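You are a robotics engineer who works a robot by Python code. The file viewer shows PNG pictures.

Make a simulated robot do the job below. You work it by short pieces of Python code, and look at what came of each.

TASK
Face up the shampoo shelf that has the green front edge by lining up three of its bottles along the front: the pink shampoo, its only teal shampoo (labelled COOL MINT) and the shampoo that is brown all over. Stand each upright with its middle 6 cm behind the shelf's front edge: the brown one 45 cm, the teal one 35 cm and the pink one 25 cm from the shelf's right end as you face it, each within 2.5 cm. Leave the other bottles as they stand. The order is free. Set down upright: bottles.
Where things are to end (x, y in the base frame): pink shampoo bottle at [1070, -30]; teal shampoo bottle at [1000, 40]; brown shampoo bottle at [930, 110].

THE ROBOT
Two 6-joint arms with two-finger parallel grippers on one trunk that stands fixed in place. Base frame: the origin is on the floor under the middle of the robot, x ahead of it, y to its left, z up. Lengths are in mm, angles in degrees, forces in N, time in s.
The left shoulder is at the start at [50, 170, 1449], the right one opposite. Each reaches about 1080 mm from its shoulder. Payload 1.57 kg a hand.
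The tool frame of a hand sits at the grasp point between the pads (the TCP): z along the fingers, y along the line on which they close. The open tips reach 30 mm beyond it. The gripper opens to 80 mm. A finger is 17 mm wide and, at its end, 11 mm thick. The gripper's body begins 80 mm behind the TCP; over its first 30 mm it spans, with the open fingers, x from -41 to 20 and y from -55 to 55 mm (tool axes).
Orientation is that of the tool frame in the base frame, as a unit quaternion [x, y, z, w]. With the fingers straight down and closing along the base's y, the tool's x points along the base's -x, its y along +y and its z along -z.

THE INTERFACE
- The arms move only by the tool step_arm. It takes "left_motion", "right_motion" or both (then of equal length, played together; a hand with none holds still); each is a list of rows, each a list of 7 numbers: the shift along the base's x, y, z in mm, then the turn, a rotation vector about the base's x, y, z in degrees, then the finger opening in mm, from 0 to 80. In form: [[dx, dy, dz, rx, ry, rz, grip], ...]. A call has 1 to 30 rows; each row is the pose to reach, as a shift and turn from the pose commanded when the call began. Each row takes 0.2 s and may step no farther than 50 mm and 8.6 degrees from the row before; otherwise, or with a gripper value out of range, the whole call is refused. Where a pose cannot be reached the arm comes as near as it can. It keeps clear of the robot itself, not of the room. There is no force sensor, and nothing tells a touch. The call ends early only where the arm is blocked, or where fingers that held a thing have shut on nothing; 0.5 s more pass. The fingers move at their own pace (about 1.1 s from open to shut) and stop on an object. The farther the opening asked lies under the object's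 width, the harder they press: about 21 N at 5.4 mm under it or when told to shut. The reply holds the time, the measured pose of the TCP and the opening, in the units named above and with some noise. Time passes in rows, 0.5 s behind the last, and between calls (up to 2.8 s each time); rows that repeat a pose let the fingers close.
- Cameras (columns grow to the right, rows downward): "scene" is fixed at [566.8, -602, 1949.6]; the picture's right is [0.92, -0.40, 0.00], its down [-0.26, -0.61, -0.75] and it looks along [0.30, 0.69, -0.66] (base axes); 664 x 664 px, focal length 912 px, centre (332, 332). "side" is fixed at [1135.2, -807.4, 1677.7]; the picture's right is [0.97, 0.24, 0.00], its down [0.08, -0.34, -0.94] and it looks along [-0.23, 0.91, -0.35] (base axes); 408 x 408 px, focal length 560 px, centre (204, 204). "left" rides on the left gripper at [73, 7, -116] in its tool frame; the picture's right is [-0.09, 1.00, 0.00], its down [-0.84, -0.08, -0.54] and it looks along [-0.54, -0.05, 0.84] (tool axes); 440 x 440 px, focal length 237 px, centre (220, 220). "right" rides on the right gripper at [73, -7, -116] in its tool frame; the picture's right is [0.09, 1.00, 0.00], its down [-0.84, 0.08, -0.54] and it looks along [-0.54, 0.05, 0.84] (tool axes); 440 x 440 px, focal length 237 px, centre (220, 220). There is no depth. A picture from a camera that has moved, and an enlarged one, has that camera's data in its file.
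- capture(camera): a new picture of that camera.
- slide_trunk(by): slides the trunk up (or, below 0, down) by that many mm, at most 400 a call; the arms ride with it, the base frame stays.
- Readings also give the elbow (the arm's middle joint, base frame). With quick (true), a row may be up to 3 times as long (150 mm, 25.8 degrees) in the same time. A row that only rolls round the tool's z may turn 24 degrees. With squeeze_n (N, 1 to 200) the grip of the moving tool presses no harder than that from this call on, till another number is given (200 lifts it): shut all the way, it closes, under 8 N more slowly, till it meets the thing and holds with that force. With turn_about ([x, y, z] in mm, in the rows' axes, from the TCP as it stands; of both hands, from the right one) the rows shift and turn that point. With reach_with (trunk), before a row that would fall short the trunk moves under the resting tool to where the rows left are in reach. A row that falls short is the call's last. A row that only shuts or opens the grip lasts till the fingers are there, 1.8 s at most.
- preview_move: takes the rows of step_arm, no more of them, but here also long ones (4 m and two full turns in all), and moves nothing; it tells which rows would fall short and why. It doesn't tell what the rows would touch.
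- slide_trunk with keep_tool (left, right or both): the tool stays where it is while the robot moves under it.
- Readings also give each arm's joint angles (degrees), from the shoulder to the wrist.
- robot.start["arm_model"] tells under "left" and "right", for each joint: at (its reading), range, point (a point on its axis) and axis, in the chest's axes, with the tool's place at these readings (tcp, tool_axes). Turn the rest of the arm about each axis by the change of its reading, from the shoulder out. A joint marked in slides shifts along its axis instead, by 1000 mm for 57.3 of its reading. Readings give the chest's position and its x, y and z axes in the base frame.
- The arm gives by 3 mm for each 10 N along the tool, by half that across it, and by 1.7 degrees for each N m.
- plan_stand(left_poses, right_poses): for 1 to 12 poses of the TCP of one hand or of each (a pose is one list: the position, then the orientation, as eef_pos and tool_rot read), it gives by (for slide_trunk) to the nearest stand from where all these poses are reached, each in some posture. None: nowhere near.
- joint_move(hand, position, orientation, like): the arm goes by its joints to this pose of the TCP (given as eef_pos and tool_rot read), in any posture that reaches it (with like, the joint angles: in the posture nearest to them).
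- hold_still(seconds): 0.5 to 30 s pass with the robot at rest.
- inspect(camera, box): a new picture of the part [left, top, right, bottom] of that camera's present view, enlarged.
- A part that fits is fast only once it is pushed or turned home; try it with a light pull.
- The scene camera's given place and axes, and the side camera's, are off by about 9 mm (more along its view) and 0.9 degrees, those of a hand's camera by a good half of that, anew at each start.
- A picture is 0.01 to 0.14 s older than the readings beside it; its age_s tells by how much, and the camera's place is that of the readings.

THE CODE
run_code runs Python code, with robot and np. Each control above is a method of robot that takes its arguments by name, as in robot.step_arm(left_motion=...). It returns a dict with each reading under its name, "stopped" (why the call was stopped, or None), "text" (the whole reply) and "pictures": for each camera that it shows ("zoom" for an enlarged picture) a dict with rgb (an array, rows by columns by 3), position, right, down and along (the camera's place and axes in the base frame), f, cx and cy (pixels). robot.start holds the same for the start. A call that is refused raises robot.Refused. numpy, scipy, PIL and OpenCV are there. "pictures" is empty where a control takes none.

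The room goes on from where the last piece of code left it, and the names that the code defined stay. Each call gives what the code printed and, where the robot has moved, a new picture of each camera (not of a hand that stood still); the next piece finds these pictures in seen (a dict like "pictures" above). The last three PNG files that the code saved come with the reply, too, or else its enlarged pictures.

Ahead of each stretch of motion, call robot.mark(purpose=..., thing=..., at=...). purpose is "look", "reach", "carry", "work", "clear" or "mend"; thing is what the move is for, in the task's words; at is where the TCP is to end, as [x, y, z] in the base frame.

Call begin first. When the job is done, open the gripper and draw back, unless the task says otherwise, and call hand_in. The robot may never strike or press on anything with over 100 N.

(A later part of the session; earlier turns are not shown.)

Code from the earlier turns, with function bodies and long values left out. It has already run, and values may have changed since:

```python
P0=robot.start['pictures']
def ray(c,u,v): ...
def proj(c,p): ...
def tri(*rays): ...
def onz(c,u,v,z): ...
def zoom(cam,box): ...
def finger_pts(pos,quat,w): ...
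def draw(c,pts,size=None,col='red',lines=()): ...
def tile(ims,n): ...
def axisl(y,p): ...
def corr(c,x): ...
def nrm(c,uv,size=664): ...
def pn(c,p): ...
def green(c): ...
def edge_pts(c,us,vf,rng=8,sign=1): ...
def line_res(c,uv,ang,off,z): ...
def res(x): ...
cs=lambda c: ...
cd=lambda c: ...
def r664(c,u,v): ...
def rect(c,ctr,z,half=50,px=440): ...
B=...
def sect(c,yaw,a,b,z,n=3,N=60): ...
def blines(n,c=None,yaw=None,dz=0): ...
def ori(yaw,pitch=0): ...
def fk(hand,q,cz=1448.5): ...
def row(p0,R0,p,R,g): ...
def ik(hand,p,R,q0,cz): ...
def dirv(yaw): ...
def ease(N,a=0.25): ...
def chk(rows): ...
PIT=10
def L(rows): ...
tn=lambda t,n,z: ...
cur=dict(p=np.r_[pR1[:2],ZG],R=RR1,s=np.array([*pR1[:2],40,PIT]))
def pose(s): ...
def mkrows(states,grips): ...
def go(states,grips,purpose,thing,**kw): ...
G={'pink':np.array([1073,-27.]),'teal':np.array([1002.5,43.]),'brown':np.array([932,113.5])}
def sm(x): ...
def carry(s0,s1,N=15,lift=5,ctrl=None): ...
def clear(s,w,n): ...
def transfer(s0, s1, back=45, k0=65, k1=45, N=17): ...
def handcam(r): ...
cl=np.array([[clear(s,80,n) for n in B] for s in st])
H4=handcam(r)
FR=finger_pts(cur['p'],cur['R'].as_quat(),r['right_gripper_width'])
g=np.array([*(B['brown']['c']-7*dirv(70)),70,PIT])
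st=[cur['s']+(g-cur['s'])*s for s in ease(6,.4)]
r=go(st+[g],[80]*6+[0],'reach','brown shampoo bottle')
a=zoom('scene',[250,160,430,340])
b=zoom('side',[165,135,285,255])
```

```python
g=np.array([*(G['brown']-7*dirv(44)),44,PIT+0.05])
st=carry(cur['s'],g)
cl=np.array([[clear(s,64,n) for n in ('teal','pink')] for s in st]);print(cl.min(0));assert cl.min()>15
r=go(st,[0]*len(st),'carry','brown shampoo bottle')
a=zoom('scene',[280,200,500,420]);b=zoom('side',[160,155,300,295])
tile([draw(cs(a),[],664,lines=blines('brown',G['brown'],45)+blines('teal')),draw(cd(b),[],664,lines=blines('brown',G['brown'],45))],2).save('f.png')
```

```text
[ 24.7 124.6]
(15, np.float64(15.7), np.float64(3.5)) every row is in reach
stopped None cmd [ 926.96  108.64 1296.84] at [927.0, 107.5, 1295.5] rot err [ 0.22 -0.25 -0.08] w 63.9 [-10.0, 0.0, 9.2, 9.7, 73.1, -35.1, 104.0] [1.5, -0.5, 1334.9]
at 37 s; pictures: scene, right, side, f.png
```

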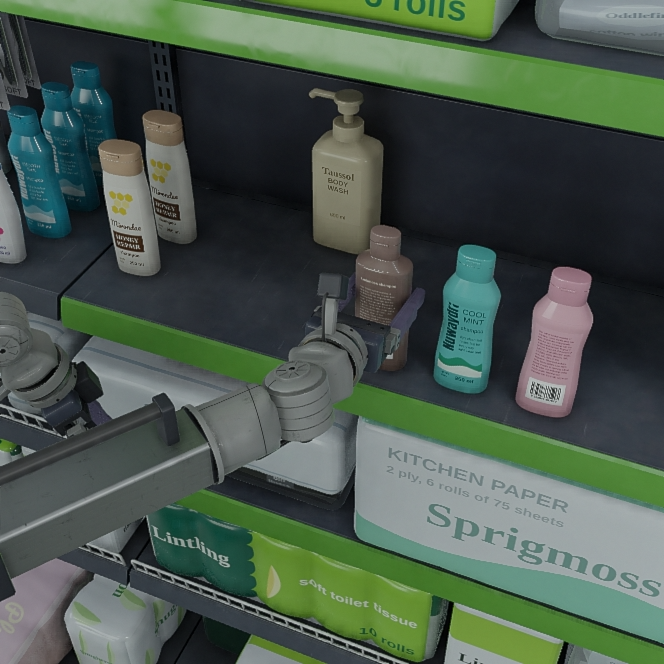

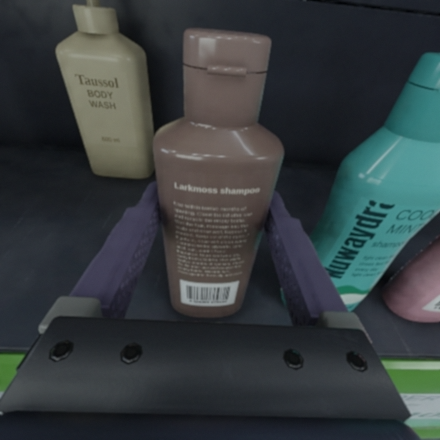

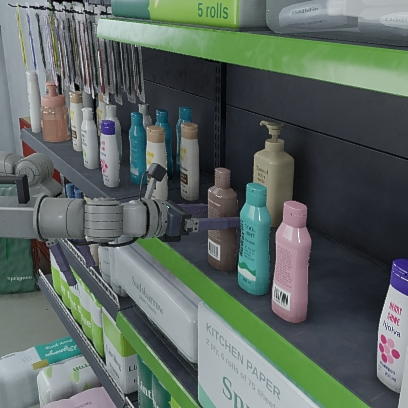

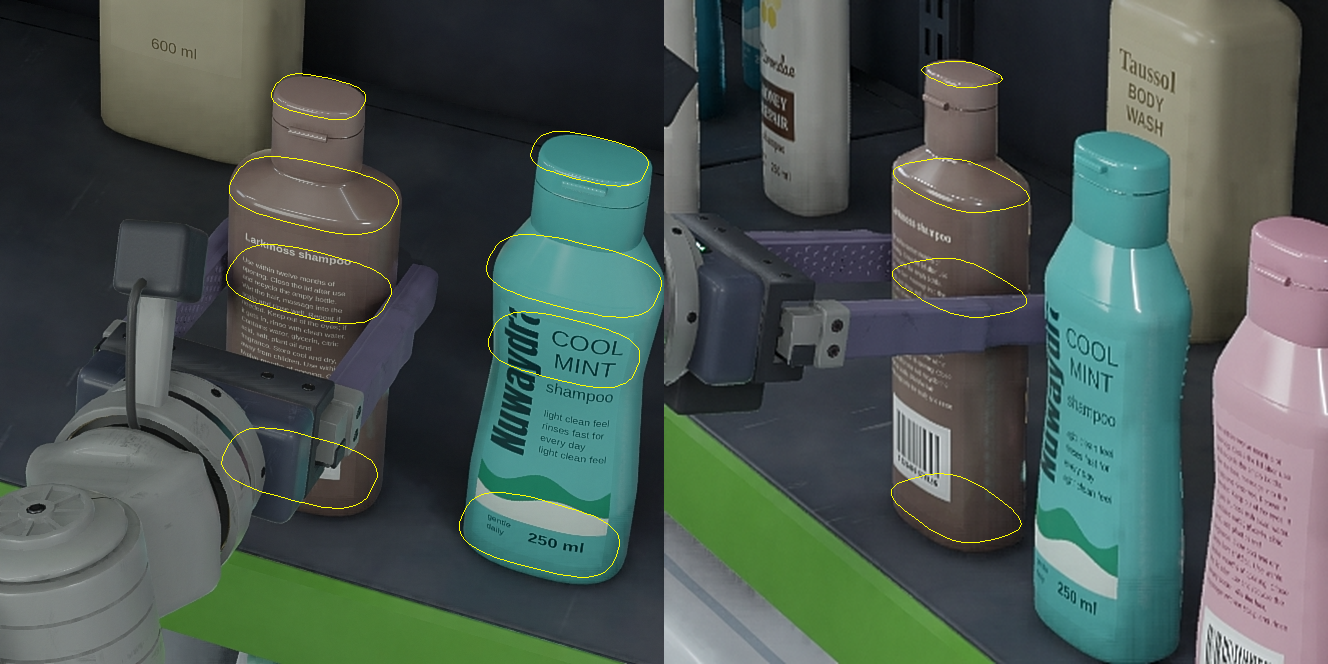

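```python
s0=cur['s'].copy();g=s0.copy();g[:2]-=150*dirv(44)
st=[s0]+[s0+(g-s0)*s for s in ease(8,.4)]
r=go(st,[80]*len(st),'clear','brown shampoo bottle')
Fa=zoom('scene',[330,180,610,460]);Fb=zoom('side',[170,155,345,330])
tile([draw(Fa,[],664),draw(Fb,[],664)],2).save('f.png')
```

```text
(9, np.float64(31.2), np.float64(0.0)) every row is in reach
stopped None cmd [ 819.06    4.44 1296.84] at [820.2, 5.8, 1297.3] rot err [ 0.33 -0.29  0.02] w 79.8 [-2.3, 0.0, 5.9, 6.3, 75.5, -42.5, 100.7] [1.1, -0.7, 1334.9]
at 40 s; pictures: scene, right, side, f.png
```

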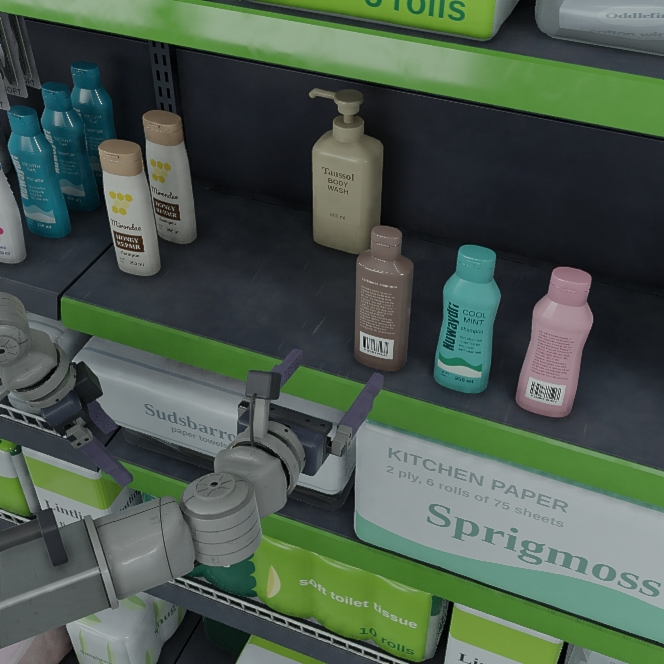

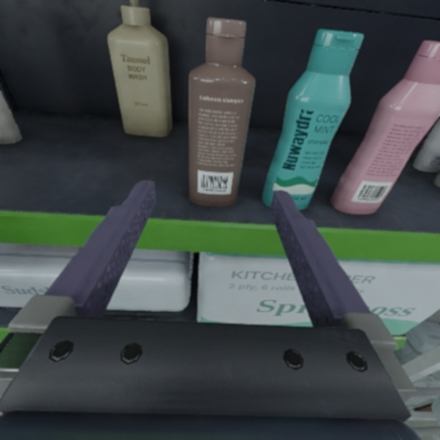

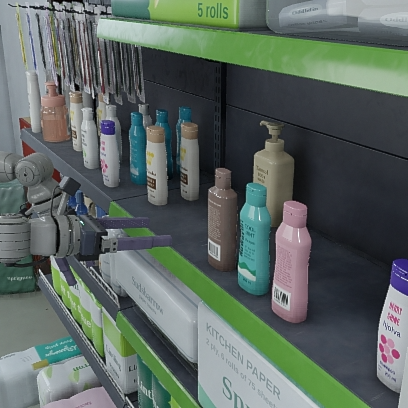

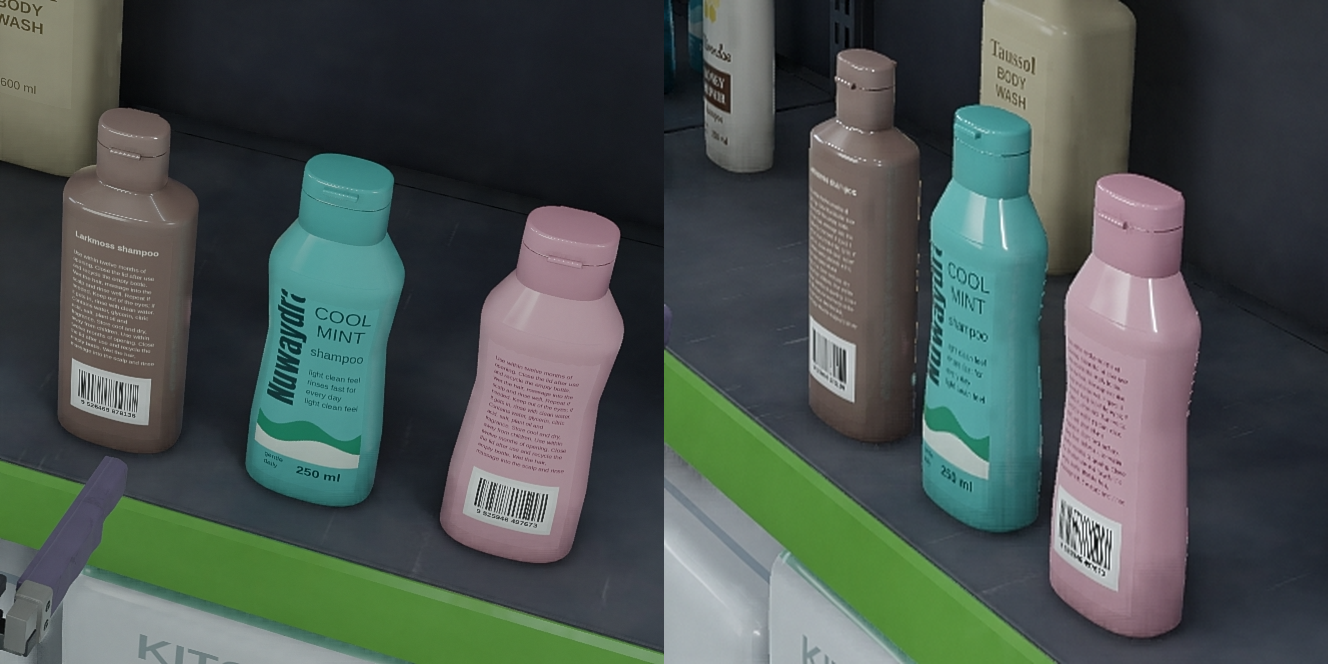

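```python
for n,a,b,goal in [('brown',(135,123),(203,59),(930,110)),('teal',(349,171),(329,117),(1000,40)),('pink',(573,226),(477,189),(1070,-30))]:
    p,e=tri(r664(cs(Fa),*a),r664(cd(Fb),*b));print(n,p,e,'off by',np.linalg.norm(p[:2]-goal).round(1),'behind edge',((p[0]+p[1])/2**.5-682).round())
tile([draw(P0['scene'],[]),draw(seen['scene'],[]),draw(P0['side'],[],664),draw(seen['side'],[],664)],2).save('cmp.png')
```

```text
brown [ 933.35  112.83 1383.43] [0.1, 0.1] off by 4.4 behind edge 58.0
teal [1004.49   42.5  1384.39] [0.0, 0.0] off by 5.1 behind edge 58.0
pink [1074.63  -27.64 1383.71] [0.3, 0.3] off by 5.2 behind edge 58.0
at 40 s; pictures: cmp.png
```

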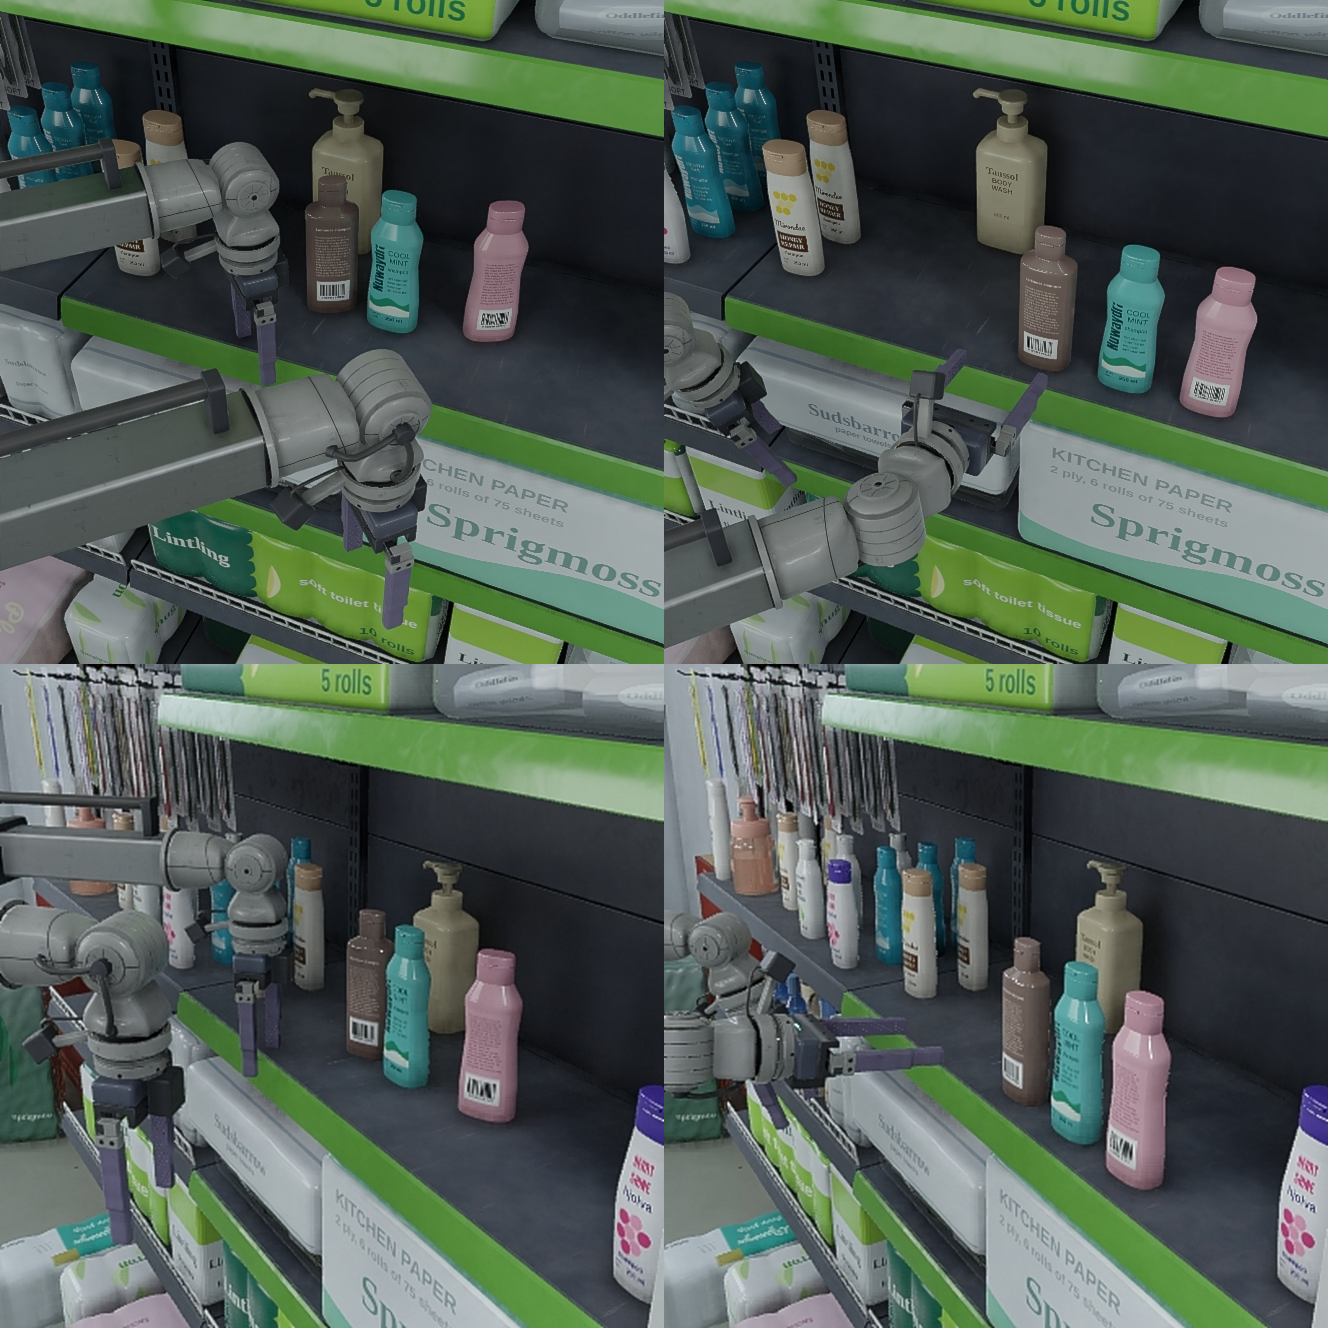

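Request:
hand_in()

```text
Handed in.
```

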